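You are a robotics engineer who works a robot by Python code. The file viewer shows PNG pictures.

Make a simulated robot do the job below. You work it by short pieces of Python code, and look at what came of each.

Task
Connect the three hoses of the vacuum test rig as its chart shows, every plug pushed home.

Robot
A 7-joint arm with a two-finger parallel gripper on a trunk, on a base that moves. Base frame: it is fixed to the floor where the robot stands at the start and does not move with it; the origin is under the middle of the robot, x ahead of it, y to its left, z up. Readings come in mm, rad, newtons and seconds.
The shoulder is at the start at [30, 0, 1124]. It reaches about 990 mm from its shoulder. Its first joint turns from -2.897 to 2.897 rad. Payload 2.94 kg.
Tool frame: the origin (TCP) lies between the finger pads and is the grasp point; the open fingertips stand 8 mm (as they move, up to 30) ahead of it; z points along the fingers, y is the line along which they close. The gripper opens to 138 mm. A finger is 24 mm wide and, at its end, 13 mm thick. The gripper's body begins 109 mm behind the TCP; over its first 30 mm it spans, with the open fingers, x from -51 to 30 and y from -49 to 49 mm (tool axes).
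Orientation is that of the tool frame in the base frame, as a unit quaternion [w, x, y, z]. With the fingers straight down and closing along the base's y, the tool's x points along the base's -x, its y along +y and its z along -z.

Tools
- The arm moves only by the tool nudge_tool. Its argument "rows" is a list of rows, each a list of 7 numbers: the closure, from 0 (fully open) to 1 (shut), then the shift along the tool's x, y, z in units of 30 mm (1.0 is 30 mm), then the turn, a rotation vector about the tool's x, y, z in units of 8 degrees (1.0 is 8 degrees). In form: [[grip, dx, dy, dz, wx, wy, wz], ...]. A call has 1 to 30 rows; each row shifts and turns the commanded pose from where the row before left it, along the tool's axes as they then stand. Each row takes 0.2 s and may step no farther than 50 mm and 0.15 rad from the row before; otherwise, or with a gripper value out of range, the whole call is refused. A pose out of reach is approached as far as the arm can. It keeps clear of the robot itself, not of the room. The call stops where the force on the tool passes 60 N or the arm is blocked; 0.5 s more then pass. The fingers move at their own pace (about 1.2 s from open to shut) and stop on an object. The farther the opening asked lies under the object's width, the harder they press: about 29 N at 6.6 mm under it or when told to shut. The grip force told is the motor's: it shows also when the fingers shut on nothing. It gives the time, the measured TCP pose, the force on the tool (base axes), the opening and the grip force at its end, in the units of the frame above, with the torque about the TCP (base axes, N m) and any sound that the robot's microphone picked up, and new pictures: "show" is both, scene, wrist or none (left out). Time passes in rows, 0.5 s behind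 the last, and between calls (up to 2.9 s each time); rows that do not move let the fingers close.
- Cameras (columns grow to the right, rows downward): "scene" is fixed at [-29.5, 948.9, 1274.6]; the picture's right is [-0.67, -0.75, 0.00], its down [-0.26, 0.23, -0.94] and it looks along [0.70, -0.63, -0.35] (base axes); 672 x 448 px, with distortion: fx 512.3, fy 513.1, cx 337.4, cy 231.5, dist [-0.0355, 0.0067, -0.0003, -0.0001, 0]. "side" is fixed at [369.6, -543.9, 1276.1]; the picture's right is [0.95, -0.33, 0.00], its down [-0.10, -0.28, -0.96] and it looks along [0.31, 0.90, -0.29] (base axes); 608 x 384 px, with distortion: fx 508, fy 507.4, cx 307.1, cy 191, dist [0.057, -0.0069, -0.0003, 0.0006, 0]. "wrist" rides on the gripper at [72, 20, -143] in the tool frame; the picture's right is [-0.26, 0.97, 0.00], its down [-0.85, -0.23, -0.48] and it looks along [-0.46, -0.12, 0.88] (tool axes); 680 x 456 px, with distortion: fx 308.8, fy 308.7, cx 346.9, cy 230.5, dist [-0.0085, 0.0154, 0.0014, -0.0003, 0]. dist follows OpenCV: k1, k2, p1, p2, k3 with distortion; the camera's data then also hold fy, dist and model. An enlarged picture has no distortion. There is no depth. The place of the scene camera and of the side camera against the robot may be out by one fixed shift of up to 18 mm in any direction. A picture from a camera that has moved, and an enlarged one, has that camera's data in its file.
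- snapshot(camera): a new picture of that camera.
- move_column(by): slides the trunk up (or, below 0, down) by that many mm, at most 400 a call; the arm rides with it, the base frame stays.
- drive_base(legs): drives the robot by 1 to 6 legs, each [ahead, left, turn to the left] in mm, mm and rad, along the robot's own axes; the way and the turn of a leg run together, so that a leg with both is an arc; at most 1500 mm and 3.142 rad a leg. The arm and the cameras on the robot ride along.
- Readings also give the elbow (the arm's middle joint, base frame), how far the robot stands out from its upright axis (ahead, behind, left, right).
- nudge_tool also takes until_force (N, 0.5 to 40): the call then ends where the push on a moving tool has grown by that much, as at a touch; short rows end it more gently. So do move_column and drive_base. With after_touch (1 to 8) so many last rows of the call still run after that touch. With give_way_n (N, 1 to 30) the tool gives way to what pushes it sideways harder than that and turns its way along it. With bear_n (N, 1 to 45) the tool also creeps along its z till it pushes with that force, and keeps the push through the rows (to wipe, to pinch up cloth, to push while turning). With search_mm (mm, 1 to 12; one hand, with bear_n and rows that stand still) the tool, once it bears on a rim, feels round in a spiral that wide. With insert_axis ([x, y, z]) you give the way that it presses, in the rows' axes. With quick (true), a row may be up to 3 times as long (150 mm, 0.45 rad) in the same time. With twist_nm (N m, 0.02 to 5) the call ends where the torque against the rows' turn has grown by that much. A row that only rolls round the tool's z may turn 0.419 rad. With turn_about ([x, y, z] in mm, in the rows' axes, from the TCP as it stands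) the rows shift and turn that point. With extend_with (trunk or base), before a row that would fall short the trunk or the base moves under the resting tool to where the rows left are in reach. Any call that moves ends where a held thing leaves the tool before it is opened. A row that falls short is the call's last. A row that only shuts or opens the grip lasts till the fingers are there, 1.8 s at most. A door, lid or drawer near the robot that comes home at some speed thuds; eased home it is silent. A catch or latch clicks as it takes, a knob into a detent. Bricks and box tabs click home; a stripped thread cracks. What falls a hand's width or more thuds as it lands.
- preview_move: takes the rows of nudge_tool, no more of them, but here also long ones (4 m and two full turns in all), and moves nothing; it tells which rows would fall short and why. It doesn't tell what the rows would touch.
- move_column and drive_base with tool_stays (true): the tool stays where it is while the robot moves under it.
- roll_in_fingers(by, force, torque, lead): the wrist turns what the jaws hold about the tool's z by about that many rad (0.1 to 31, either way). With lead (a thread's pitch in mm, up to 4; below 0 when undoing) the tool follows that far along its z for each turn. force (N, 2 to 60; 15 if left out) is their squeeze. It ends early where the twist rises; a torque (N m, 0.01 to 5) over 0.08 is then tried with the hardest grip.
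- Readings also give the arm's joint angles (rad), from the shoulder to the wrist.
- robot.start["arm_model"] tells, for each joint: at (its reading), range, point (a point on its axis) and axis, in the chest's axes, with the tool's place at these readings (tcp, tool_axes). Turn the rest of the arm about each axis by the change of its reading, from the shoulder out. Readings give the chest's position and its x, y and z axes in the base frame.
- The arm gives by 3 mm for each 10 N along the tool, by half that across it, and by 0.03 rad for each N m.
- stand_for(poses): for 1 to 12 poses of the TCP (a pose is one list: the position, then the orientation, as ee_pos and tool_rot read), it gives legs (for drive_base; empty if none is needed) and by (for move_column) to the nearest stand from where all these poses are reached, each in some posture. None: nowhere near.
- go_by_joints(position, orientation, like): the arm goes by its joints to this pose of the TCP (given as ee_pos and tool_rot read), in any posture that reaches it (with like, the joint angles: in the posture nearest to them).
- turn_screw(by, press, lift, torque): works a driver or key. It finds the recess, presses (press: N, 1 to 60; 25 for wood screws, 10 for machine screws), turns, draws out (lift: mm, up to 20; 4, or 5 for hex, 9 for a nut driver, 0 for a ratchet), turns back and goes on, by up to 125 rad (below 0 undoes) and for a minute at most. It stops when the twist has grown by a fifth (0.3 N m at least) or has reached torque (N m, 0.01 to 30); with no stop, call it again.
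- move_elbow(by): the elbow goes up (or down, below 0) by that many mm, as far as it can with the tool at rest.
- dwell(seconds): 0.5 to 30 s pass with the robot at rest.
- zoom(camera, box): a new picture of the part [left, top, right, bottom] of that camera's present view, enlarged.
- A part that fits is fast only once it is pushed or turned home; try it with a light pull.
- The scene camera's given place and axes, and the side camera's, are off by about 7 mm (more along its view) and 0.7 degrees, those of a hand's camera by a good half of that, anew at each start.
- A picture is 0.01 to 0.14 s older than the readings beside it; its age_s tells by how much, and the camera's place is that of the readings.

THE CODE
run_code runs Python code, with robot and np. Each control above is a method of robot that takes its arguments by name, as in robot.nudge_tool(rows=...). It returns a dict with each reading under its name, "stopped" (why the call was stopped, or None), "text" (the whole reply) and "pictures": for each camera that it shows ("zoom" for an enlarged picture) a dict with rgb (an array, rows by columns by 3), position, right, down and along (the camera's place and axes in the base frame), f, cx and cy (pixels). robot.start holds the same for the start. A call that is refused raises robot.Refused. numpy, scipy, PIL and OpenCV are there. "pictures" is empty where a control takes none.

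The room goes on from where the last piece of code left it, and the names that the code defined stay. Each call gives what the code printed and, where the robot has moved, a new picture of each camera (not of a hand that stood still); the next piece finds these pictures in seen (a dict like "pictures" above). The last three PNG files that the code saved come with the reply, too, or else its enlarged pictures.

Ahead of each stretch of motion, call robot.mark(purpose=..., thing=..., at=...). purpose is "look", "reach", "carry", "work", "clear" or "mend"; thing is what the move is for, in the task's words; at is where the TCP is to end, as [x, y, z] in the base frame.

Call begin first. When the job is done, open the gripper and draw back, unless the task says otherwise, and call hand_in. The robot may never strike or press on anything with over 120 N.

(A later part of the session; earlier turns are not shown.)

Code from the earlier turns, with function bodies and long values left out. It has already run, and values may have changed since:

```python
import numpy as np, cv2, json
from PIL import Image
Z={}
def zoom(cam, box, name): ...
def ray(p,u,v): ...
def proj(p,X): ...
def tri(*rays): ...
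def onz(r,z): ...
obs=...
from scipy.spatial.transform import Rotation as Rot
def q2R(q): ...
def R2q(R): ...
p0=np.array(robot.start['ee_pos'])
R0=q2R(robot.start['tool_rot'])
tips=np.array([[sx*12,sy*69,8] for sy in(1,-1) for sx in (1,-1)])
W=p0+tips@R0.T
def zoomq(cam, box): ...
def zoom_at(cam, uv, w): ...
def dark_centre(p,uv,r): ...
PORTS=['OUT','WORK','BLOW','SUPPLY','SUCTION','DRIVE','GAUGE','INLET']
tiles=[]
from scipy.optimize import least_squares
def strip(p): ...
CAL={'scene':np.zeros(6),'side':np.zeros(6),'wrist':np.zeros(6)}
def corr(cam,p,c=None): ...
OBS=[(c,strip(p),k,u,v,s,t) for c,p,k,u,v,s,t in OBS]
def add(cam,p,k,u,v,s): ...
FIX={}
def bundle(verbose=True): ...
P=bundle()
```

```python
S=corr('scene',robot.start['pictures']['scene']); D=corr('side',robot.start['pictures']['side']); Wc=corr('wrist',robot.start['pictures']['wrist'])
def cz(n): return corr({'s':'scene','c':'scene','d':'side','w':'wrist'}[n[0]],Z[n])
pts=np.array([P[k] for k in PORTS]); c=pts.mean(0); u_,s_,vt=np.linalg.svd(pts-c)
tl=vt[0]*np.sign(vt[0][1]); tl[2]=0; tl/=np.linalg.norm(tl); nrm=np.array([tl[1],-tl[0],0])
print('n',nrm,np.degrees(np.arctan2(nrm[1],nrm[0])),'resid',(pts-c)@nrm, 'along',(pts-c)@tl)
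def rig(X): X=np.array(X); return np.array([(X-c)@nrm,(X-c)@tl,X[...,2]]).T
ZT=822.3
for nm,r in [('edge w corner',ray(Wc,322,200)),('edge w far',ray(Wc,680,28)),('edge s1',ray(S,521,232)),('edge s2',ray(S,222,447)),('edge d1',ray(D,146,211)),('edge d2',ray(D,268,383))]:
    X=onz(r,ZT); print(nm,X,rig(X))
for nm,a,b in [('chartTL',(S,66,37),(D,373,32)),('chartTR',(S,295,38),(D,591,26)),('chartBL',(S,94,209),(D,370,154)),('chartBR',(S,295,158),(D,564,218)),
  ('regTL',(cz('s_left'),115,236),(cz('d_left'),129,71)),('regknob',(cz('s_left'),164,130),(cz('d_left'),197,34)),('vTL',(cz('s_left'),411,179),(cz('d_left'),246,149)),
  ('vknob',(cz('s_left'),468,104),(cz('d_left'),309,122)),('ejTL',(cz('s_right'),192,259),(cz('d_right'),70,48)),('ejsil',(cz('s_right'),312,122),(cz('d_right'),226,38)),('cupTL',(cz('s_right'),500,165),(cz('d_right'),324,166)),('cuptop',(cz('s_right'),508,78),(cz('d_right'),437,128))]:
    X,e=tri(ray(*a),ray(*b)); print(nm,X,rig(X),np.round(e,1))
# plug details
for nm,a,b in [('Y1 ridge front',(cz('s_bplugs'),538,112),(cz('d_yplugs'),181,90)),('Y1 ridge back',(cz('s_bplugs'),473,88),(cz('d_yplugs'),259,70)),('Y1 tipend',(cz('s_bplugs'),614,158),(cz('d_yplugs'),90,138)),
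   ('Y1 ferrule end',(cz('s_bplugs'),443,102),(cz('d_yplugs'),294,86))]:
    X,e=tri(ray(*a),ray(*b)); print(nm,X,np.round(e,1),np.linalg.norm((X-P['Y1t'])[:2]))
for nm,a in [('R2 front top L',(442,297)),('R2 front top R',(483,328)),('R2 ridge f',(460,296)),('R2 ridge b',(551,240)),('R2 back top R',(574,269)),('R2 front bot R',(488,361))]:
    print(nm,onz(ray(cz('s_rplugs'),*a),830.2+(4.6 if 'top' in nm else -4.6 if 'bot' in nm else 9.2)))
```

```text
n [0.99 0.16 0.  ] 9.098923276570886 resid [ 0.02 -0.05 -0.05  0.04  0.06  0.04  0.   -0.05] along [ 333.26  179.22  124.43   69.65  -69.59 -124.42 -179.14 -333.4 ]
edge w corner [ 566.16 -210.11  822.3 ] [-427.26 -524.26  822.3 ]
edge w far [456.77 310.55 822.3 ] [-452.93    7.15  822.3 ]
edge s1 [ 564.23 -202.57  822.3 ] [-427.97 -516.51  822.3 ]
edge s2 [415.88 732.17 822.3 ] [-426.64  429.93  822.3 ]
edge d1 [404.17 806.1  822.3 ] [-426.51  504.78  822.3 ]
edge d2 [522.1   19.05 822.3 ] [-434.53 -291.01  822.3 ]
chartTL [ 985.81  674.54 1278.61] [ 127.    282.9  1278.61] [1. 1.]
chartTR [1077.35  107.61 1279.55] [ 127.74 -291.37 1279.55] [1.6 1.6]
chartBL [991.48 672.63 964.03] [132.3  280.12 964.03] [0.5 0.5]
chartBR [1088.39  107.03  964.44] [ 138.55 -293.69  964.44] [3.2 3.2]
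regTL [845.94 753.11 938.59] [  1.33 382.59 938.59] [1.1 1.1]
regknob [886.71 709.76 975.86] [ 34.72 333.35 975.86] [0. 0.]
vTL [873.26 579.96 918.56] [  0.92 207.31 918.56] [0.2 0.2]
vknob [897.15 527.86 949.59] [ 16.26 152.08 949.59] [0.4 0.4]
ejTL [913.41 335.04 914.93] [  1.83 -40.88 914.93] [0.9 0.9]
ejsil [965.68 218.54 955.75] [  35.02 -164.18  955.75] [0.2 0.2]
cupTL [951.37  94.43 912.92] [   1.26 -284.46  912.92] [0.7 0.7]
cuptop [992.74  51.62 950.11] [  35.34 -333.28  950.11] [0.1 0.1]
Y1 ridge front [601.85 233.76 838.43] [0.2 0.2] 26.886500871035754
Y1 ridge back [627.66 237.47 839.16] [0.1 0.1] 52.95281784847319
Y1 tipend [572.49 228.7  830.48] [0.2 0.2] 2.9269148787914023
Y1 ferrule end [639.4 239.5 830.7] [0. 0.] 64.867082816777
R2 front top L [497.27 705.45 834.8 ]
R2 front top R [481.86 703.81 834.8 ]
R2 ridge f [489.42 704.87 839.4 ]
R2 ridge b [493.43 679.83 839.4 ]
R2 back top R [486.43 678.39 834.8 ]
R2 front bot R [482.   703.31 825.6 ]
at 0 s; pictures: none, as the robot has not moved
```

```python
def unrig(x,y,z): X=c+nrm*x+tl*y; X=X.copy(); X[2]=z; return X
PSI=np.arctan2(nrm[1],nrm[0])
def Rtool(psi,th):
    a=np.array([np.cos(psi),np.sin(psi),0]); Zv=np.array([0,0,1.])
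    z=a*np.sin(th)-Zv*np.cos(th); x=-a*np.cos(th)-Zv*np.sin(th)
    return np.stack([x,np.cross(z,x),z],1)
hoses={'red':('s_red',[(183,189),(240,163),(300,135),(350,110),(395,91),(430,71),(470,62),(520,67),(565,82),(595,100),(602,120),(585,145),(555,168),(525,195),(490,215),(465,233),(410,258),(352,290)]),
'yel':('s_by',[(337,191),(280,179),(220,166),(180,153),(140,137),(100,126),(77,110),(85,92),(110,70),(150,60),(215,60),(270,73),(330,85),(380,100),(430,109),(470,119)]),
'blue':('s_by',[(180,222),(250,211),(320,201),(400,183),(450,171),(490,168),(550,177),(590,197),(613,225),(617,245),(590,268),(540,289),(470,302),(400,315),(318,328)])}
for k,(n,l) in hoses.items():
    X=np.array([onz(ray(cz(n),*uv),ZT+3.5) for uv in l]); print(k,'len',np.linalg.norm(np.diff(X,axis=0),axis=1).sum()); print(np.round(rig(X)[:,:2]).astype(int).tolist())
for k in ['Y1t','Y2t','B1t','B2t','R1t','R2t']: print(k,rig(P[k]))
AM=robot.start['arm_model']
def fk(q):
    T=np.eye(4); pts=[]
    for i in range(7):
        a=np.array(AM['axis'][i]); a=a/np.linalg.norm(a); pt=np.array(AM['point'][i])
        pts.append(T[:3,:3]@pt+T[:3,3])
        R=Rot.from_rotvec(a*(q[i]-AM['at'][i])).as_matrix(); Ti=np.eye(4); Ti[:3,:3]=R; Ti[:3,3]=pt-R@pt; T=T@Ti
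    return T[:3,:3]@np.array(AM['tcp'])+T[:3,3], T[:3,:3]@np.array(AM['tool_axes']).T, pts
lo,hi=np.array(AM['range']).T
def ik(p,R,q0):
    def r(q):
        a,b,_=fk(q); return np.r_[(a-p),300*Rot.from_matrix(b@R.T).as_rotvec(),2*q[2],0.3*(q-q0)]
    s=least_squares(r,np.clip(q0,lo+1e-3,hi-1e-3),bounds=(lo,hi)); return s.x,np.linalg.norm(s.fun[:6])
TH=np.radians(25)
poses={}
for k in ['SUCTION','INLET','SUPPLY','OUT','DRIVE','WORK']:
    R=Rtool(PSI,TH); poses[k]=(P[k]-nrm*13-R[:,2]*24,R,0)
for k,psi in [('Y2t',-171),('Y1t',-171),('B1t',76),('B2t',76),('R1t',100),('R2t',100)]:
    R=Rtool(np.radians(psi),TH); a=np.array([np.cos(np.radians(psi)),np.sin(np.radians(psi)),0])
    poses[k]=(P[k]-a*40-R[:,2]*24,R,-np.radians(psi-9)*0.9)
for st in [(-745,0),(-745,40),(-745,80)]:
    B=unrig(*st,1123.4); Rb=Rot.from_rotvec([0,0,PSI]).as_matrix(); print('stand',st,B)
    for k,(p,R,j7) in poses.items():
        q,e=ik(Rb.T@(p-B),Rb.T@R,np.array([0,0.5,0,1.3,0,1.2,j7])); print(' ',k,q,round(e,1))
print(robot.stand_for(poses=[list(map(float,p))+R2q(R) for p,R,_ in poses.values()])['text'])
zoom('scene',[560,374,672,448],'s_base')
```

```text
red len 451.10224142462283
[[-232, 350], [-235, 319], [-237, 285], [-238, 253], [-242, 226], [-240, 200], [-250, 179], [-275, 166], [-304, 162], [-329, 165], [-345, 177], [-354, 200], [-356, 225], [-361, 250], [-360, 272], [-361, 289], [-356, 318], [-353, 349]]
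yel len 448.9626506538474
[[-278, -102], [-248, -95], [-216, -89], [-191, -89], [-162, -92], [-137, -90], [-113, -99], [-100, -120], [-89, -154], [-96, -180], [-124, -203], [-159, -207], [-195, -213], [-228, -213], [-256, -219], [-279, -221]]
blue len 449.0321134147341
[[-242, -25], [-259, -56], [-278, -87], [-296, -129], [-307, -157], [-321, -173], [-349, -182], [-376, -174], [-400, -153], [-411, -135], [-414, -106], [-407, -73], [-390, -43], [-373, -13], [-353, 19]]
Y1t [-348.7   -92.26  830.25]
Y2t [-348.61 -211.57  830.21]
B1t [-223.17   42.17  830.18]
B2t [-333.3    87.01  830.1 ]
R1t [-239.22  419.75  830.19]
R2t [-358.56  418.01  830.31]
stand (-745, 0) [ 169.51  257.3  1123.4 ]
  SUCTION [ 0.12  0.84  0.01  1.43  0.11  0.44 -0.21] 0.0
  INLET [ 0.53  1.09  0.01  0.92  0.3   0.77 -0.7 ] 0.0
  SUPPLY [-0.12  0.84 -0.01  1.43 -0.11  0.44  0.21] 0.0
  OUT [-0.53  1.09 -0.01  0.92 -0.3   0.77  0.7 ] 0.0
  DRIVE [ 0.22  0.86  0.01  1.38  0.18  0.47 -0.36] 0.0
  WORK [-0.31  0.9  -0.01  1.31 -0.24  0.52  0.48] 0.0
  Y2t [ 0.37  0.89 -0.01  1.47 -0.16  1.19  2.85] 0.0
  Y1t [ 0.15  0.82 -0.03  1.62 -0.06  1.13  3.  ] 0.0
  B1t [ 0.27  0.65  0.02  2.    0.82  0.59 -2.14] 0.0
  B2t [ 0.21  0.48  0.01  2.39  1.19  0.45 -2.51] 0.0
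  R1t [-0.47  0.83  0.02  1.61  0.68  0.61 -1.64] 0.0
  R2t [-0.59  0.64  0.03  2.    0.98  0.41 -1.87] 0.0
stand (-745, 40) [ 163.19  296.8  1123.4 ]
  SUCTION [ 0.19  0.86  0.01  1.4   0.16  0.46 -0.32] 0.0
  INLET [ 0.58  1.19  0.01  0.73  0.29  0.87 -0.73] 0.0
  SUPPLY [-0.05  0.83 -0.    1.44 -0.05  0.43  0.09] 0.0
  OUT [-0.48  1.02 -0.01  1.06 -0.29  0.69  0.66] 0.0
  DRIVE [ 0.28  0.89  0.01  1.33  0.22  0.51 -0.45] 0.0
  WORK [-0.24  0.87 -0.01  1.37 -0.2   0.49  0.39] 0.0
  Y2t [ 0.44  0.93 -0.01  1.39 -0.19  1.23  2.8 ] 0.0
  Y1t [ 0.24  0.84 -0.01  1.58 -0.11  1.15  2.96] 0.0
  B1t [ 0.35  0.67  0.02  1.96  0.77  0.64 -2.16] 0.0
  B2t [ 0.33  0.49  0.01  2.36  1.07  0.49 -2.5 ] 0.0
  R1t [-0.4   0.79  0.02  1.68  0.71  0.61 -1.74] 0.0
  R2t [-0.51  0.61  0.03  2.08  1.04  0.42 -2.01] 0.0
stand (-745, 80) [ 156.86  336.3  1123.4 ]
  SUCTION [ 0.26  0.88  0.01  1.35  0.21  0.5  -0.42] 0.0
  INLET [ 0.62  1.36  0.01  0.39  0.28  1.05 -0.72] 0.0
  SUPPLY [ 0.02  0.83  0.    1.45  0.02  0.43 -0.03] 0.0
  OUT [-0.42  0.97 -0.01  1.17 -0.28  0.62  0.61] 0.0
  DRIVE [ 0.35  0.92  0.01  1.27  0.25  0.55 -0.53] 0.0
  WORK [-0.18  0.85 -0.01  1.41 -0.15  0.46  0.29] 0.0
  Y2t [ 0.5   0.97 -0.01  1.3  -0.21  1.26  2.74] 0.0
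  Y1t [ 0.31  0.86 -0.01  1.53 -0.14  1.17  2.91] 0.0
  B1t [ 0.43  0.69  0.02  1.9   0.71  0.69 -2.17] 0.0
  B2t [ 0.44  0.51  0.02  2.31  0.95  0.53 -2.48] 0.0
  R1t [-0.33  0.76  0.02  1.74  0.73  0.62 -1.84] 0.0
  R2t [-0.42  0.58  0.03  2.15  1.07  0.44 -2.13] 0.0
legs: [[225.0, 300.0, 0.0]]
by: 0.0
s_base (448, 672, 3) {'position': array([ -29.5,  948.9, 1274.6]), 'right': array([-0.67, -0.75,  0.  ]), 'down': array([-0.26,  0.23, -0.94]), 'along': array([ 0.7 , -0.63, -0.35]), 'f': 2947.4, 'cx': -1292.7, 'cy': -824.3, 'age_s': 0.043}
at 0 s; pictures: scene, wrist, side, s_base.png
```

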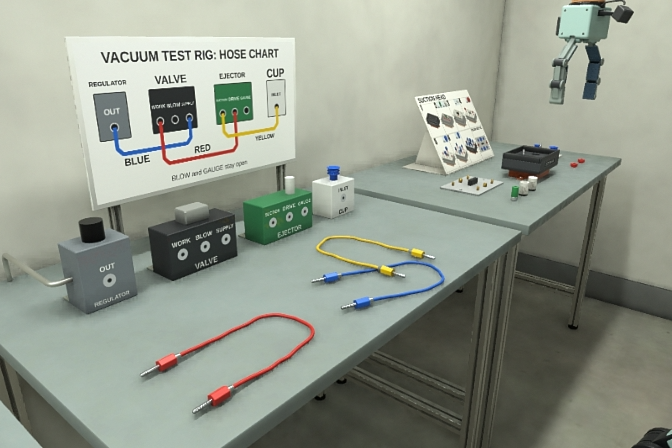

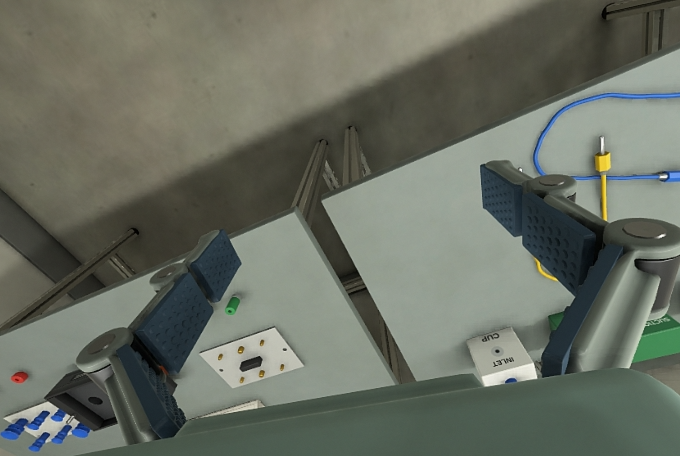

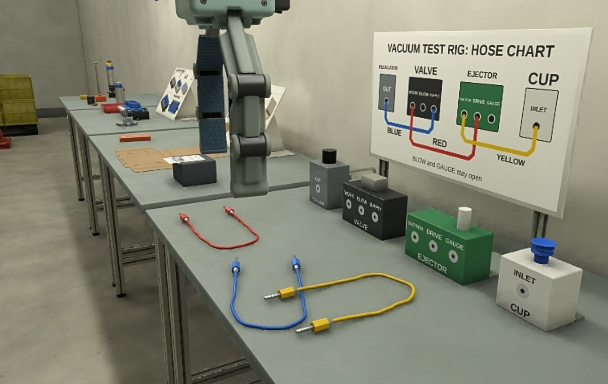

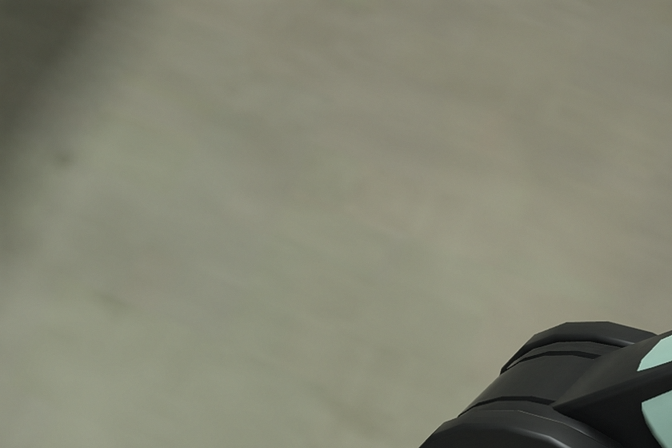

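```python
ST={'r':robot.start}
def upd(r,show=True):
    ST['r']=r
    if show:
        print({k:r[k] for k in r if k not in('pictures','text','arm_model','chest axes','stands out')})
    return r
def pose(): r=ST['r']; return np.array(r['ee_pos'],float), q2R(r['tool_rot'])
def yawtilt(R):
    y=R[:,1]; psi=np.arctan2(-y[0],y[1]); a=np.array([np.cos(psi),np.sin(psi),0])
    return psi,np.arctan2(R[:,2]@a,-R[2,2])
def to_rows(ps,Rs,gs,start=None):
    p,R=pose() if start is None else start
    rows=[]
    for pn,Rn,g in zip(ps,Rs,gs):
        d=R.T@(pn-p); w=Rot.from_matrix(R.T@Rn).as_rotvec()
        rows.append([float(g)]+[float(x) for x in d/30]+[float(x) for x in w/np.radians(8)])
        p,R=pn,Rn
    return rows
def check(rows):
    a=np.array(rows); return len(rows),round(np.linalg.norm(a[:,1:4],axis=1).max()*30,1),round(np.linalg.norm(a[:,4:],axis=1).max()*np.radians(8),3)
def leg_to(xr,yr,psi):
    x,y,h=ST['r']['robot x, y, heading']; T=unrig(xr,yr,0)[:2]-[x,y]; d=psi-h
    a=-(h+d/2); v=np.array([[np.cos(a),-np.sin(a)],[np.sin(a),np.cos(a)]])@T/np.sinc(d/2/np.pi)
    return [float(v[0]),float(v[1]),float(d)]
B=unrig(-715,-230,1123.4); Rb=Rot.from_rotvec([0,0,PSI]).as_matrix()
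for k,j7 in(('Y1t',-2.8),('SUCTION',0)):
    p,R,_=poses[k]; print(k,ik(Rb.T@(p-B),Rb.T@R,np.array([0,0.5,0,1.3,0,1.2,j7])))
leg=leg_to(-715,-240,PSI); print(leg)
robot.mark(purpose='reach',thing='yellow hose, first plug',at=[float(x) for x in poses['Y1t'][0]])
r=upd(robot.drive_base(legs=[leg]))
print(r['text'])
```

```text
Y1t (array([-0.26,  0.78,  0.01,  1.7 ,  0.12,  1.09, -2.95]), np.float64(0.00019845199567124469))
SUCTION (array([-0.3 ,  0.81, -0.01,  1.48, -0.26,  0.44,  0.5 ]), np.float64(0.0009943313488691085))
[238.0803612626522, 6.824703024990541, 0.1638061695625126]
{'stopped': None, 't': 2.0, 'ee_pos': [706.8, -33.6, 1166.5], 'tool_rot': [0.0, -0.079, 0.997, 0.0], 'ft_force': [0.8, 0.5, 0.2], 'moment': [0.01, 0.02, 0.03], 'gripper_width': 137.9, 'grasp_force': 0.0, 'joint angles': [0.353, 0.164, 0.056, 1.604, -0.009, 1.374, -0.295], 'elbow': [360.7, 16.2, 1477.3], 'trunk travel left (down, up)': [-344.0, 110.0], 'robot x, y, heading': [241.8, 26.0, 0.163], 'chest position': [240.9, 25.1, 1124.8]}
t: 2.0
ee_pos: [706.8, -33.6, 1166.5]
tool_rot: [0.0, -0.079, 0.997, 0.0]
ft_force: [0.8, 0.5, 0.2]
moment: [0.01, 0.02, 0.03]
gripper_width: 137.9
grasp_force: 0.0
joint angles: [0.353, 0.164, 0.056, 1.604, -0.009, 1.374, -0.295]
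elbow: [360.7, 16.2, 1477.3]
trunk travel left (down, up): [-344.0, 110.0]
robot x, y, heading: [241.8, 26.0, 0.163]
stands out: [503.0, 283.0, 297.0, 283.0]
chest position: [240.9, 25.1, 1124.8]
chest axes: [[0.9873, 0.1587, -0.0002], [-0.1587, 0.9873, 0.0001], [0.0002, 0.0, 1.0]]
at 2 s; pictures: scene, wrist, side
```

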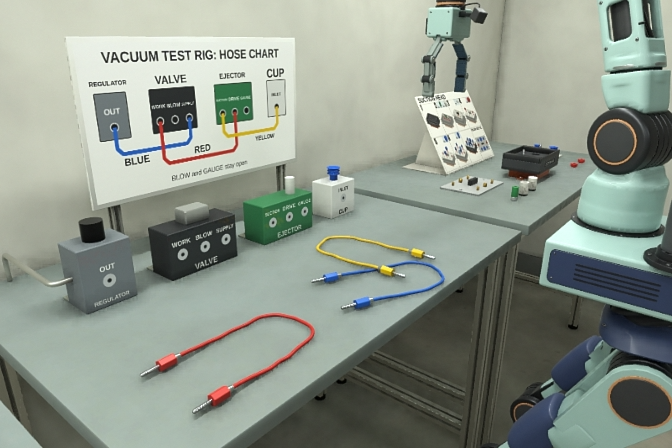

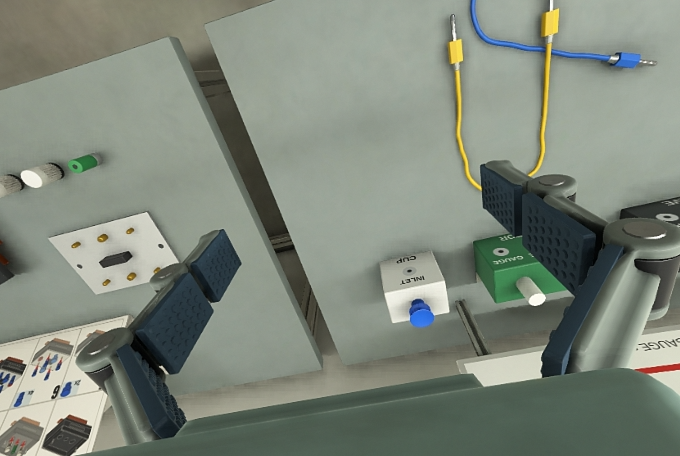

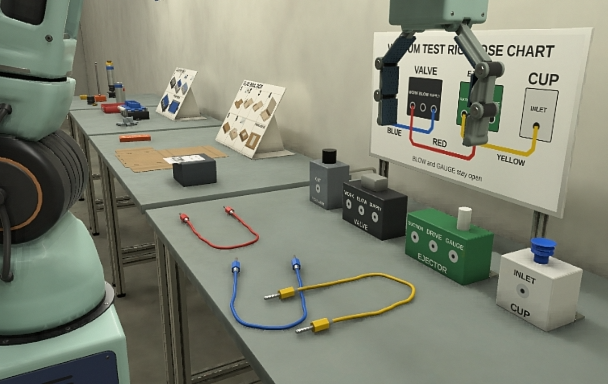

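```python
def camof(p):
    return {k:p[k] for k in ('position','right','down','along')}
def tool_pose_from_wrist(p):
    # the wrist picture's data has more digits than tool_rot
    return p
print(seen['wrist']['position'],np.array(seen['wrist']['right'])*1000, ST['r']['tool_rot'])
p1,R1=pose()
T1=p1+np.array([[sx*12,sy*69,8] for sy in(1,-1) for sx in (1,-1)])@R1.T
def look(cam,X,w,name,marks=None,base=None):
    b=corr(cam,(base or seen)[cam]); uv=proj(b,X)[0]
    p=zoom_at(cam,uv,w); Z[name]=p
    im=p['rgb'].copy()
    if marks is not None:
        m=proj(corr(cam,p),marks); print(name,np.round(m,1).tolist())
    Image.fromarray(im).save(name+'.png'); return p
look('scene',T1.mean(0)+[0,0,15],100,'s_t1',T1)
look('side',T1.mean(0)+[0,0,15],150,'d_t1',T1)
zoom('wrist',[430,0,670,110],'w_1a'); print(proj(cz('w_1a'),[P['Y2t'],P['B1t']]))
```

```text
[ 632.   -26.8 1309.4] [107.6 994.2   0.5] [0.0, -0.079, 0.997, 0.0]
s_t1 [[262.7, 287.4], [198.3, 282.5], [454.8, 258.3], [393.4, 254.1]]
d_t1 [[124.6, 211.5], [184.9, 205.9], [446.1, 289.5], [512.8, 281.1]]
w_1a (455, 680, 3) {'position': array([ 632. ,  -26.8, 1309.4]), 'right': array([0.11, 0.99, 0.  ]), 'down': array([ 0.87, -0.1 ,  0.47]), 'along': array([ 0.47, -0.05, -0.88]), 'f': 888.0, 'cx': -239.5, 'cy': 669.1, 'age_s': 0.028}
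[[ 65.99  50.03]
 [635.13 189.31]]
at 2 s; pictures: s_t1.png, d_t1.png, w_1a.png
```

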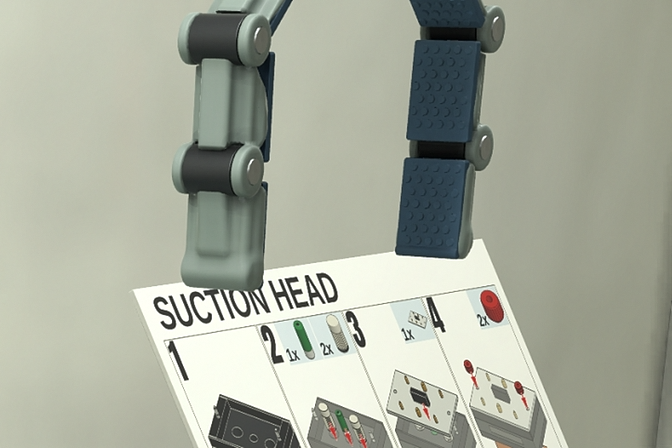

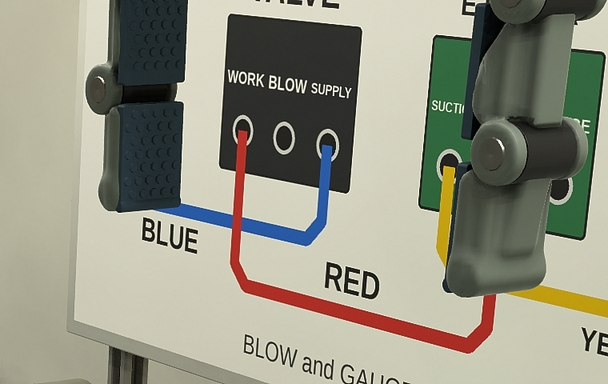

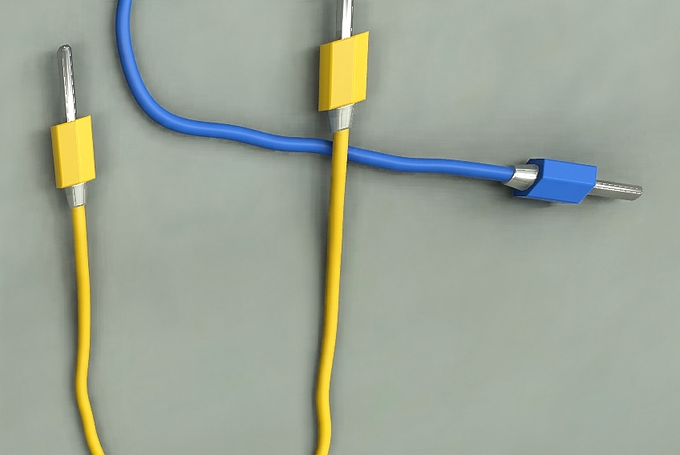

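```python
for nm,X in zip(['g1++','g1-+','g1+-','g1--'],T1): FIX[nm]=X
add('scene','s_t1','g1+-',457,258,2); add('scene','s_t1','g1--',396,253.5,2)
add('side','d_t1','g1++',119,212,2); add('side','d_t1','g1-+',180,207.5,2)
add('wrist','w_1a','Y2t',65,52,1.5); add('wrist','w_1a','B1t',636,192,1.5)
def port_obs(cam,k,w=100,r=None,sig=1.0,do=True):
    b=corr(cam,seen[cam]); p=zoom_at(cam,proj(b,P[k])[0],w)
    g=proj(corr(cam,p),P[k])[0]
    rr=r or 8*p['f']/np.linalg.norm(P[k]-p['position'])
    u,v,st=dark_centre(p,g,rr)
    print(cam,k,'pred',g,'seen',round(u,1),round(v,1),st[2:])
    if do: add(cam,p,k,u,v,sig)
    im=p['rgb'].copy(); cv2.drawMarker(im,(int(round(u)),int(round(v))),(255,0,0),0,6,1)
    im=np.pad(im,((80,80),(80,80),(0,0)))
    return im[int(v):int(v)+160,int(u):int(u)+160]
t=[port_obs('wrist',k,110) for k in('INLET','GAUGE','SUPPLY')]
Image.fromarray(np.hstack(t)).save('ports.png')
P=bundle()
```

```text
wrist INLET pred [339.2  227.86] seen 333.2 232.2 [ 28  17 363]
wrist GAUGE pred [339.92 228.  ] seen 333.3 233.6 [ 31  16 400]
wrist SUPPLY pred [600.95 227.26] seen 594.1 235.7 [ 41  15 489]
cost 12.060741980002812 f [12.07 69.03  7.75] shift [ 3.58  0.62 -6.21]
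scene [-6.19  2.32  4.51] [-0.06  0.18 -0.21] sd [2.87 1.75 1.91] [0.09 0.12 0.08]
side [ 1.67 10.03  1.24] [ 0.3   1.05 -0.01] sd [0.99 0.85 1.44] [0.06 0.09 0.09]
wrist [-0.93  0.91  2.15] [-0.17 -0.27  0.05] sd [0.44 0.55 0.9 ] [0.11 0.11 0.08]
B1t [681.5  381.85 829.42] [0.95 1.16 0.84]
B2t [565.85 408.55 829.09] [1.3  1.53 0.88]
BLOW [890.84 497.15 870.16] [0.99 1.12 0.97]
DRIVE [928.99 250.64 870.15] [0.75 0.86 0.96]
GAUGE [937.35 196.26 870.15] [0.66 0.71 0.96]
INLET [961.    43.56 870.15] [0.72 0.67 0.96]
OUT [859.06 704.18 870.14] [1.28 1.35 0.97]
R1t [608.39 752.93 829.02] [1.59 1.54 0.89]
R2t [490.24 732.67 829.14] [1.56 1.63 0.86]
SUCTION [920.6  304.95 870.14] [0.79 0.91 0.96]
SUPPLY [899.34 442.87 870.16] [0.82 1.07 0.96]
WORK [882.47 551.44 870.15] [1.06 1.19 0.97]
Y1t [577.89 228.64 829.25] [0.84 1.   0.76]
Y2t [596.25 110.93 829.16] [0.76 0.81 0.8 ]
cupBL [955.25  92.25 821.2 ] [1.69 1.4  1.29]
cupBR [971.19  -4.87 821.05] [1.81 1.41 1.3 ]
ejBL [918.35 333.16 821.12] [2.08 1.91 1.31]
ejBR [943.43 168.6  821.13] [1.71 1.43 1.29]
rBL [853.6  751.64 821.13] [2.51 2.01 1.32]
rBR [868.05 656.61 820.98] [2.4  2.07 1.33]
vBL [880.32 579.48 821.1 ] [2.27 2.11 1.32]
vBR [905.   414.45 821.16] [2.07 2.17 1.32]
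at 2 s; pictures: ports.png
```

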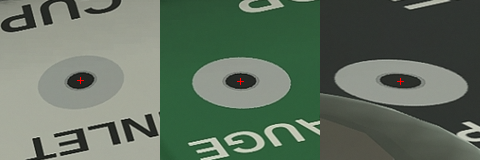

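```python
def refit_rig():
    global c,tl,nrm,PSI
    pts=np.array([P[k] for k in PORTS]); c=pts.mean(0); vt=np.linalg.svd(pts-c)[2]
    tl=vt[0]*np.sign(vt[0][1]); tl[2]=0; tl/=np.linalg.norm(tl); nrm=np.array([tl[1],-tl[0],0]); PSI=np.arctan2(nrm[1],nrm[0])
    print('PSI',np.degrees(PSI),'along',(pts-c)@tl)
refit_rig(); ZT=821.1
def sample(f,vmax=40,wmax=0.14,ramp=(2.5,3.0),nmax=30):
    S=np.linspace(0,1,401); PR=[f(s) for s in S]
    cost=np.array([max(np.linalg.norm(b[0]-a[0])/vmax,np.linalg.norm(Rot.from_matrix(a[1].T@b[1]).as_rotvec())/wmax) for a,b in zip(PR[:-1],PR[1:])])
    Cc=np.r_[0,np.cumsum(cost+1e-9)]
    for n in range(2,200):
        k=np.arange(n)+0.5
        v=np.minimum(1,np.minimum(k/ramp[0] if ramp[0] else 9,(n-k)/ramp[1] if ramp[1] else 9))
        if v.sum()>=Cc[-1]: break
    s=np.interp(np.cumsum(v)/v.sum()*Cc[-1],Cc,S)
    out=[f(x) for x in s]
    return [o[0] for o in out],[o[1] for o in out],s
def bez(pts,s):
    pts=[np.array(p,float) for p in pts]
    while len(pts)>1: pts=[a*(1-s)+b*s for a,b in zip(pts[:-1],pts[1:])]
    return pts[0]
def sstep(s,a=0,b=1): x=np.clip((s-a)/(b-a),0,1); return x*x*(3-2*x)
def lin(s,a=0,b=1): return float(np.clip((s-a)/(b-a),0,1))
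def avec(psi): return np.array([np.cos(psi),np.sin(psi),0])
LT=29.5
def grasp_pose(body,psi,clear=1.5,back=1.0):
    R=Rtool(psi,TH); tip=np.array(body,float)-avec(psi)*back; tip[2]=ZT+clear+12*np.sin(TH)
    return tip-R[:,2]*LT,R
ZA=829.2
f_,b_=onz(ray(cz('w_1a'),349,36),ZA+9.2),onz(ray(cz('w_1a'),345,106),ZA+9.2)
fer=onz(ray(cz('w_1a'),340.5,129),ZA); print(f_,b_,fer)
d=P['Y1t']-fer; psiY1=np.arctan2(d[1],d[0])%(2*np.pi); print(np.degrees(psiY1),np.linalg.norm(d))
bodyY1=P['Y1t']-avec(psiY1)*40
pg,Rg=grasp_pose(bodyY1,psiY1); pre=pg-Rg[:,2]*55
pS,RS=pose(); psS,thS=yawtilt(RS)
def f(s): return bez([pS,pS*0.5+pre*0.5+[0,0,40],pre-Rg[:,2]*70,pre],s),Rtool(psS+(psiY1-psS)*s,thS+(TH-thS)*sstep(s,0.2,1))
ps,Rs,ss=sample(f)
GO=1-34/138
rows=to_rows(ps,Rs,[GO*lin(s,0,0.7) for s in ss]); print(check(rows),pre)
print(robot.preview_move(rows=rows)['text'])
```

```text
PSI 8.776158649048202 along [ 334.2   179.67  124.74   69.8   -69.75 -124.7  -179.72 -334.24]
[604.83 230.18 838.4 ] [631.03 233.62 838.4 ] [639.97 238.49 829.2 ]
189.0230215345726 62.8497514453279
(26, np.float64(21.8), np.float64(0.137)) [653.66 240.67 904.25]
every row is in reach
at 2 s; pictures: scene, wrist, side
```

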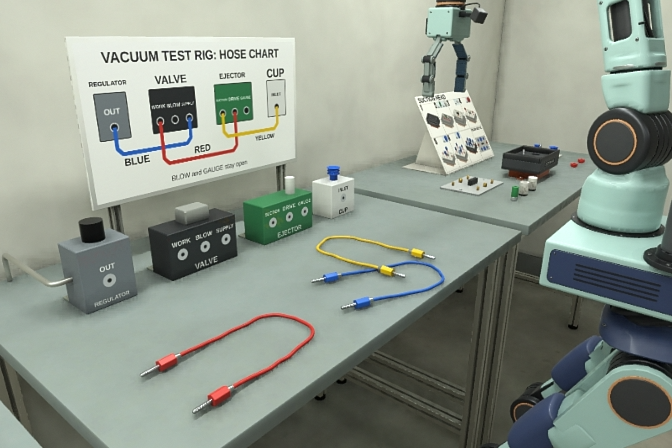

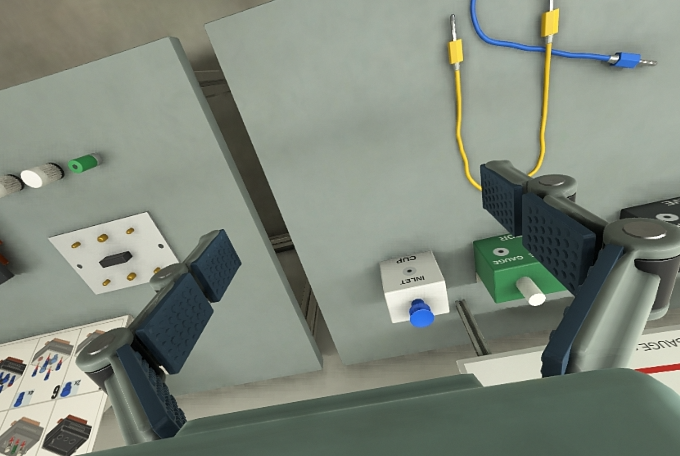

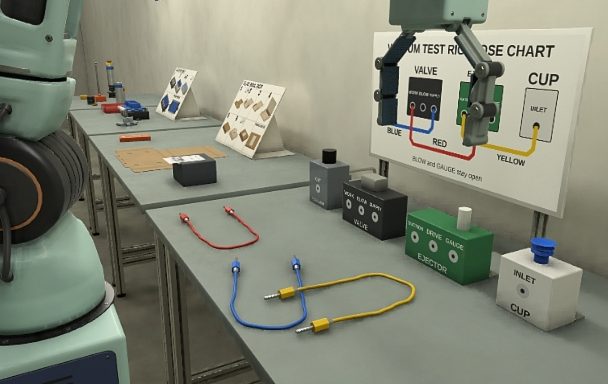

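```python
robot.mark(purpose='reach',thing='yellow hose, first plug',at=[float(x) for x in pg])
r=upd(robot.nudge_tool(rows=rows,show='both'))
print(pose()[0]-pre,np.degrees(yawtilt(pose()[1])))
seen=dict(seen); seen.update(r['pictures'])
p2,R2=pose(); w=r['gripper_width']
T2=p2+np.array([[sx*12,sy*w/2,LT] for sy in(1,-1) for sx in (1,-1)])@R2.T
look('scene',T2.mean(0)+[0,0,-15],100,'s_t2',T2)
look('side',T2.mean(0)+[0,0,-15],110,'d_t2',T2)
look('wrist',T2.mean(0),300,'w_t2',T2)
```

```text
{'stopped': None, 't': 7.8, 'ee_pos': [654.7, 240.1, 903.5], 'tool_rot': [0.018, 0.973, 0.076, -0.218], 'ft_force': [-0.1, 0.5, -0.7], 'moment': [-0.02, -0.03, 0.02], 'gripper_width': 34.2, 'grasp_force': 0.1, 'joint angles': [0.136, 0.836, 0.599, 1.578, -0.283, 1.271, -2.606], 'elbow': [557.5, 55.7, 1343.2], "joints allow a turn about the tool's z of": [6.283, -1.047], 'trunk travel left (down, up)': [-344.0, 110.0], 'robot x, y, heading': [239.8, 27.0, 0.154], 'chest position': [241.3, 25.2, 1124.8]}
[ 1.04 -0.57 -0.75] [-171.04   25.27]
s_t2 [[339.2, 169.2], [398.7, 155.1], [274.8, 201.8], [334.7, 187.9]]
d_t2 [[359.1, 177.6], [299.1, 162.2], [308.6, 137.7], [249.8, 122.3]]
w_t2 [[392.2, 169.3], [412.8, 252.6], [264.1, 202.7], [291.6, 282.2]]
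at 8 s; pictures: scene, wrist, side, s_t2.png, d_t2.png, w_t2.png
```

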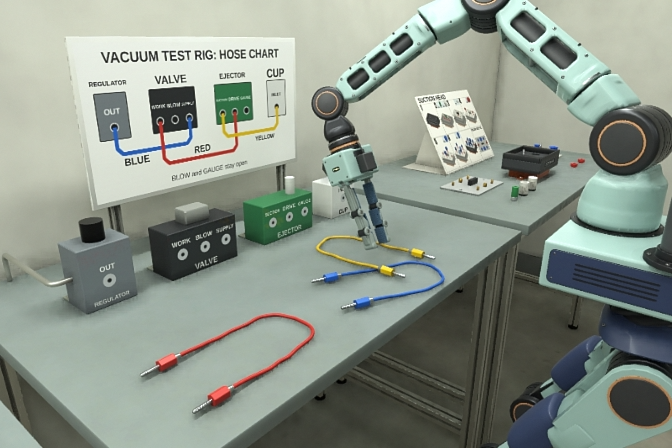

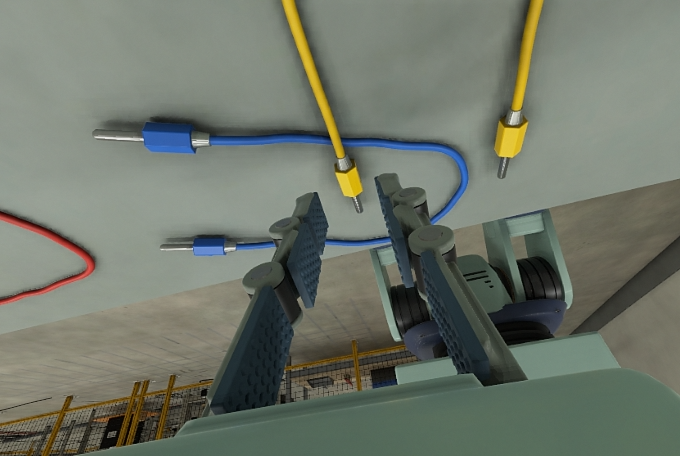

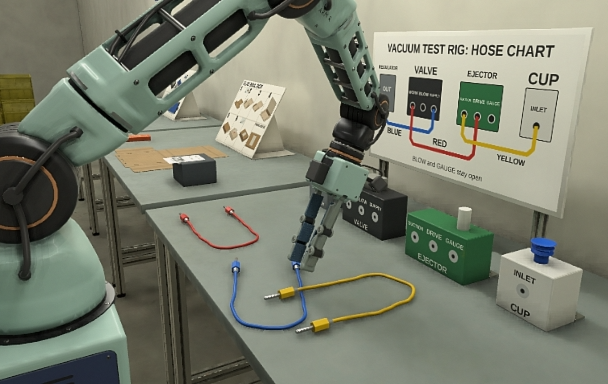

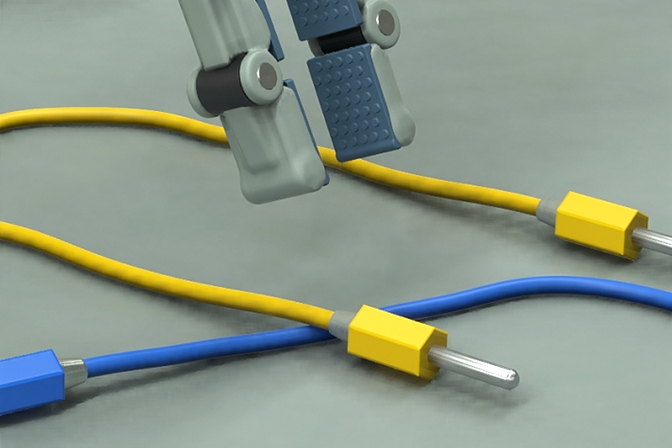

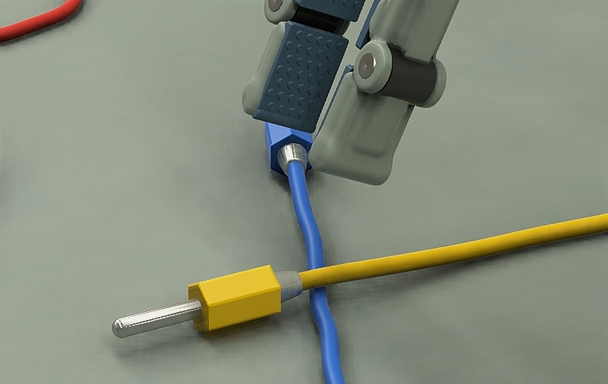

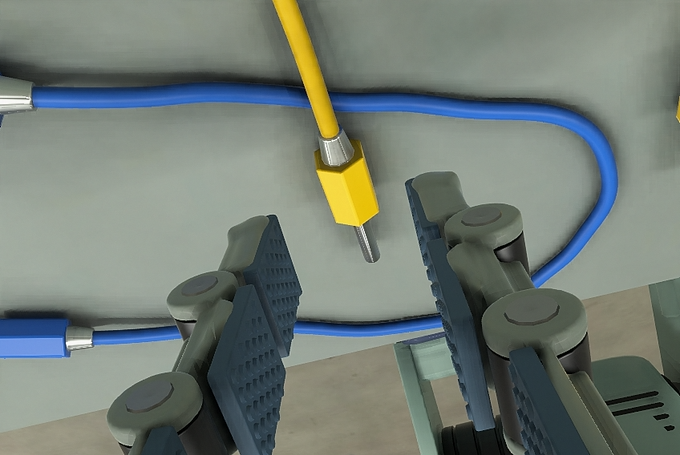

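```python
def totool(X,p,R): return R.T@(np.array(X)-p)
def ray_tool(r,p,R): return R.T@(r[0]-p),R.T@r[1]
def onx(r,x): o,d=r; return o+d*(x-o[0])/d[0]
def ony(r,y): o,d=r; return o+d*(y-o[1])/d[1]
for nm,uv in[('open tip',(69,107)),('open distal kn',(289,155)),('open prox kn',(568,305))]:
    print(nm,onx(ray_tool(ray(cz('w_tipR'),*uv),p0,R0),12 if 'tip' in nm else 16))
for nm,uv in[('R tip',(405,181)),('L tip',(276,215)),('R distal kn',(482,214)),('R prox kn',(532,309)),('L distal kn',(198,285)),('L prox kn',(153,395))]:
    print(nm,onx(ray_tool(ray(cz('w_t2'),*uv),p2,R2),12 if 'tip' in nm else 16))
print('L far tip',onx(ray_tool(ray(cz('w_t2'),301,293),p2,R2),-12))
for uv in[(339,162),(398,148)]: print('scene',ony(ray_tool(ray(cz('s_t2'),*uv),p2,R2),17.1))
for uv in[(313,133),(253,117)]: print('side',ony(ray_tool(ray(cz('d_t2'),*uv),p2,R2),-17.1))
zoom('wrist',[80,105,240,165],'w_2b'); print(proj(cz('w_2b'),P['B1t']))
zoom('wrist',[450,95,570,195],'w_2y'); print(proj(cz('w_2y'),P['Y2t']))
zoom('wrist',[290,140,410,220],'w_2c'); print(proj(cz('w_2c'),P['Y1t']))
print(seen['wrist']['position'], p2+R2@[72,20,-143], p1+R1@[72,20,-143], R0.T@(robot.start['pictures']['wrist']['position']-p0), R2.T@(seen['wrist']['position']-p2))
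```

```text
open tip [12.   69.2   7.62]
open distal kn [ 16.    79.57 -34.06]
open prox kn [ 16.    80.67 -71.95]
R tip [12.   19.59 18.46]
L tip [ 12.   -12.76  17.92]
R distal kn [ 16.    32.07 -21.18]
R prox kn [ 16.    32.83 -57.45]
L distal kn [ 16.   -23.67 -21.49]
L prox kn [ 16.   -23.64 -57.37]
L far tip [-12.   -13.89  21.51]
scene [11.16 17.1  27.28]
scene [-12.63  17.1   27.3 ]
side [ 12.9  -17.1   27.59]
side [-11.64 -17.1   27.54]
w_2b (455, 680, 3) {'position': array([ 780.7,  238.1, 1003.4]), 'right': array([-0.08, -0.99,  0.11]), 'down': array([-0.59,  0.14,  0.79]), 'along': array([-0.8, -0. , -0.6]), 'f': 1319.7, 'cx': 1137.2, 'cy': 637.2, 'age_s': 0.02}
[[ 36.32 200.68]]
w_2y (455, 680, 3) {'position': array([ 780.7,  238.1, 1003.4]), 'right': array([-0.08, -0.99,  0.11]), 'down': array([-0.59,  0.14,  0.79]), 'along': array([-0.8, -0. , -0.6]), 'f': 1401.3, 'cx': -401.1, 'cy': 617.1, 'age_s': 0.02}
[[294.82 347.66]]
w_2c (455, 680, 3) {'position': array([ 780.7,  238.1, 1003.4]), 'right': array([-0.08, -0.99,  0.11]), 'down': array([-0.59,  0.14,  0.79]), 'along': array([-0.8, -0. , -0.6]), 'f': 1747.0, 'cx': 322.0, 'cy': 514.1, 'age_s': 0.02}
[[380.66 378.57]]
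[ 780.7  238.1 1003.4] [ 782.39  240.17 1002.13] [ 632.55  -25.19 1309.5 ] [  73.3   19.5 -142.8] [  69.65   21.78 -143.3 ]
at 8 s; pictures: w_2b.png, w_2y.png, w_2c.png
```

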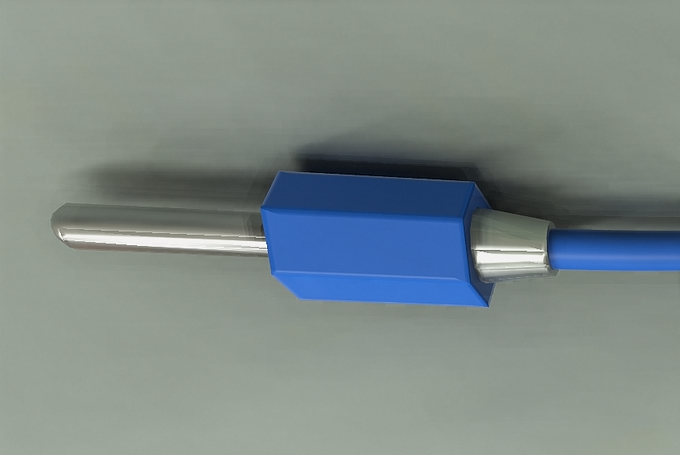

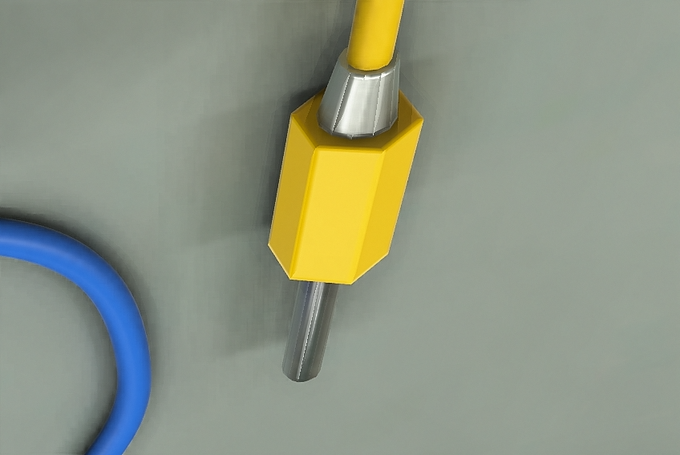

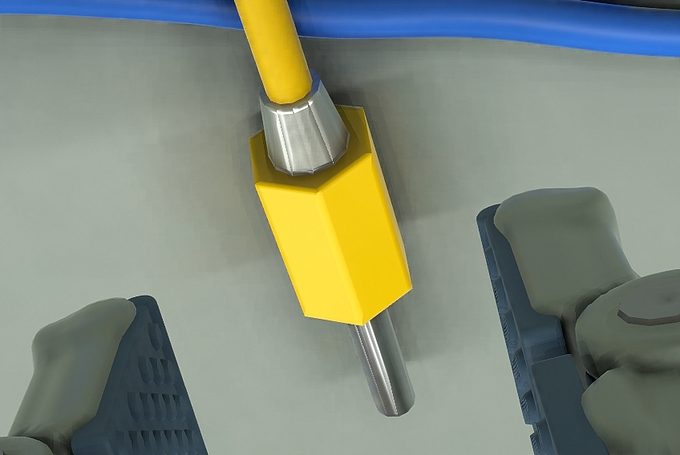

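```python
np.set_printoptions(precision=4,suppress=True)
def Mof(p): return np.stack([p['right'],p['down'],p['along']],1).astype(float)
W0=robot.start['pictures']['wrist']
M0=R0.T@Mof(W0)
for nm,w,p,R in[('0',W0,p0,R0),('1',Z['w_1a'],p1,R1),('2',Z['w_2c'],p2,R2),('2s',seen['wrist'],p2,R2)]:
    M=R.T@Mof(w); print(nm,R.T@(w['position']-p),np.degrees(Rot.from_matrix(M@M0.T).as_rotvec()))
print(M0)
r=ST['r']; print(r['text'])
a,b,_=fk(np.array(r['joint angles'])); Cx=np.array(r['chest axes']).T
print(np.array(r['chest position'])+Cx@a, p2, np.degrees(Rot.from_matrix(Cx@b@R2.T).as_rotvec()))
s=robot.snapshot(camera='wrist'); print(s['text'], s['pictures']['wrist']['position'])
np.set_printoptions(precision=2,suppress=True)
```

```text
0 [  73.3   19.5 -142.8] [-0. -0.  0.]
1 [  72.7957   18.4951 -142.9   ] [-0.0186  0.0639  0.0801]
2 [  69.6545   21.7814 -143.2963] [ 0.097   0.0441 -0.058 ]
2s [  69.6545   21.7814 -143.2963] [ 0.097   0.0441 -0.058 ]
[[-0.2615 -0.8489 -0.4595]
 [ 0.9652 -0.2303 -0.124 ]
 [-0.0004 -0.476   0.8795]]
t: 7.8
ee_pos: [654.7, 240.1, 903.5]
tool_rot: [0.018, 0.973, 0.076, -0.218]
ft_force: [-0.1, 0.5, -0.7]
moment: [-0.02, -0.03, 0.02]
gripper_width: 34.2
grasp_force: 0.1
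joint angles: [0.136, 0.836, 0.599, 1.578, -0.283, 1.271, -2.606]
elbow: [557.5, 55.7, 1343.2]
joints allow a turn about the tool's z of: [6.283, -1.047]
trunk travel left (down, up): [-344.0, 110.0]
robot x, y, heading: [239.8, 27.0, 0.154]
stands out: [617.0, 283.0, 297.0, 283.0]
chest position: [241.3, 25.2, 1124.8]
chest axes: [[0.9873, 0.1589, 0.0001], [-0.1589, 0.9873, 0.0], [-0.0001, -0.0001, 1.0]]
[654.8113 240.1881 905.6918] [654.7 240.1 903.5] [ 0.0345 -0.0894 -0.0276]
taken [ 780.7  238.1 1003.4]
at 8 s; pictures: none, as the robot has not moved
```

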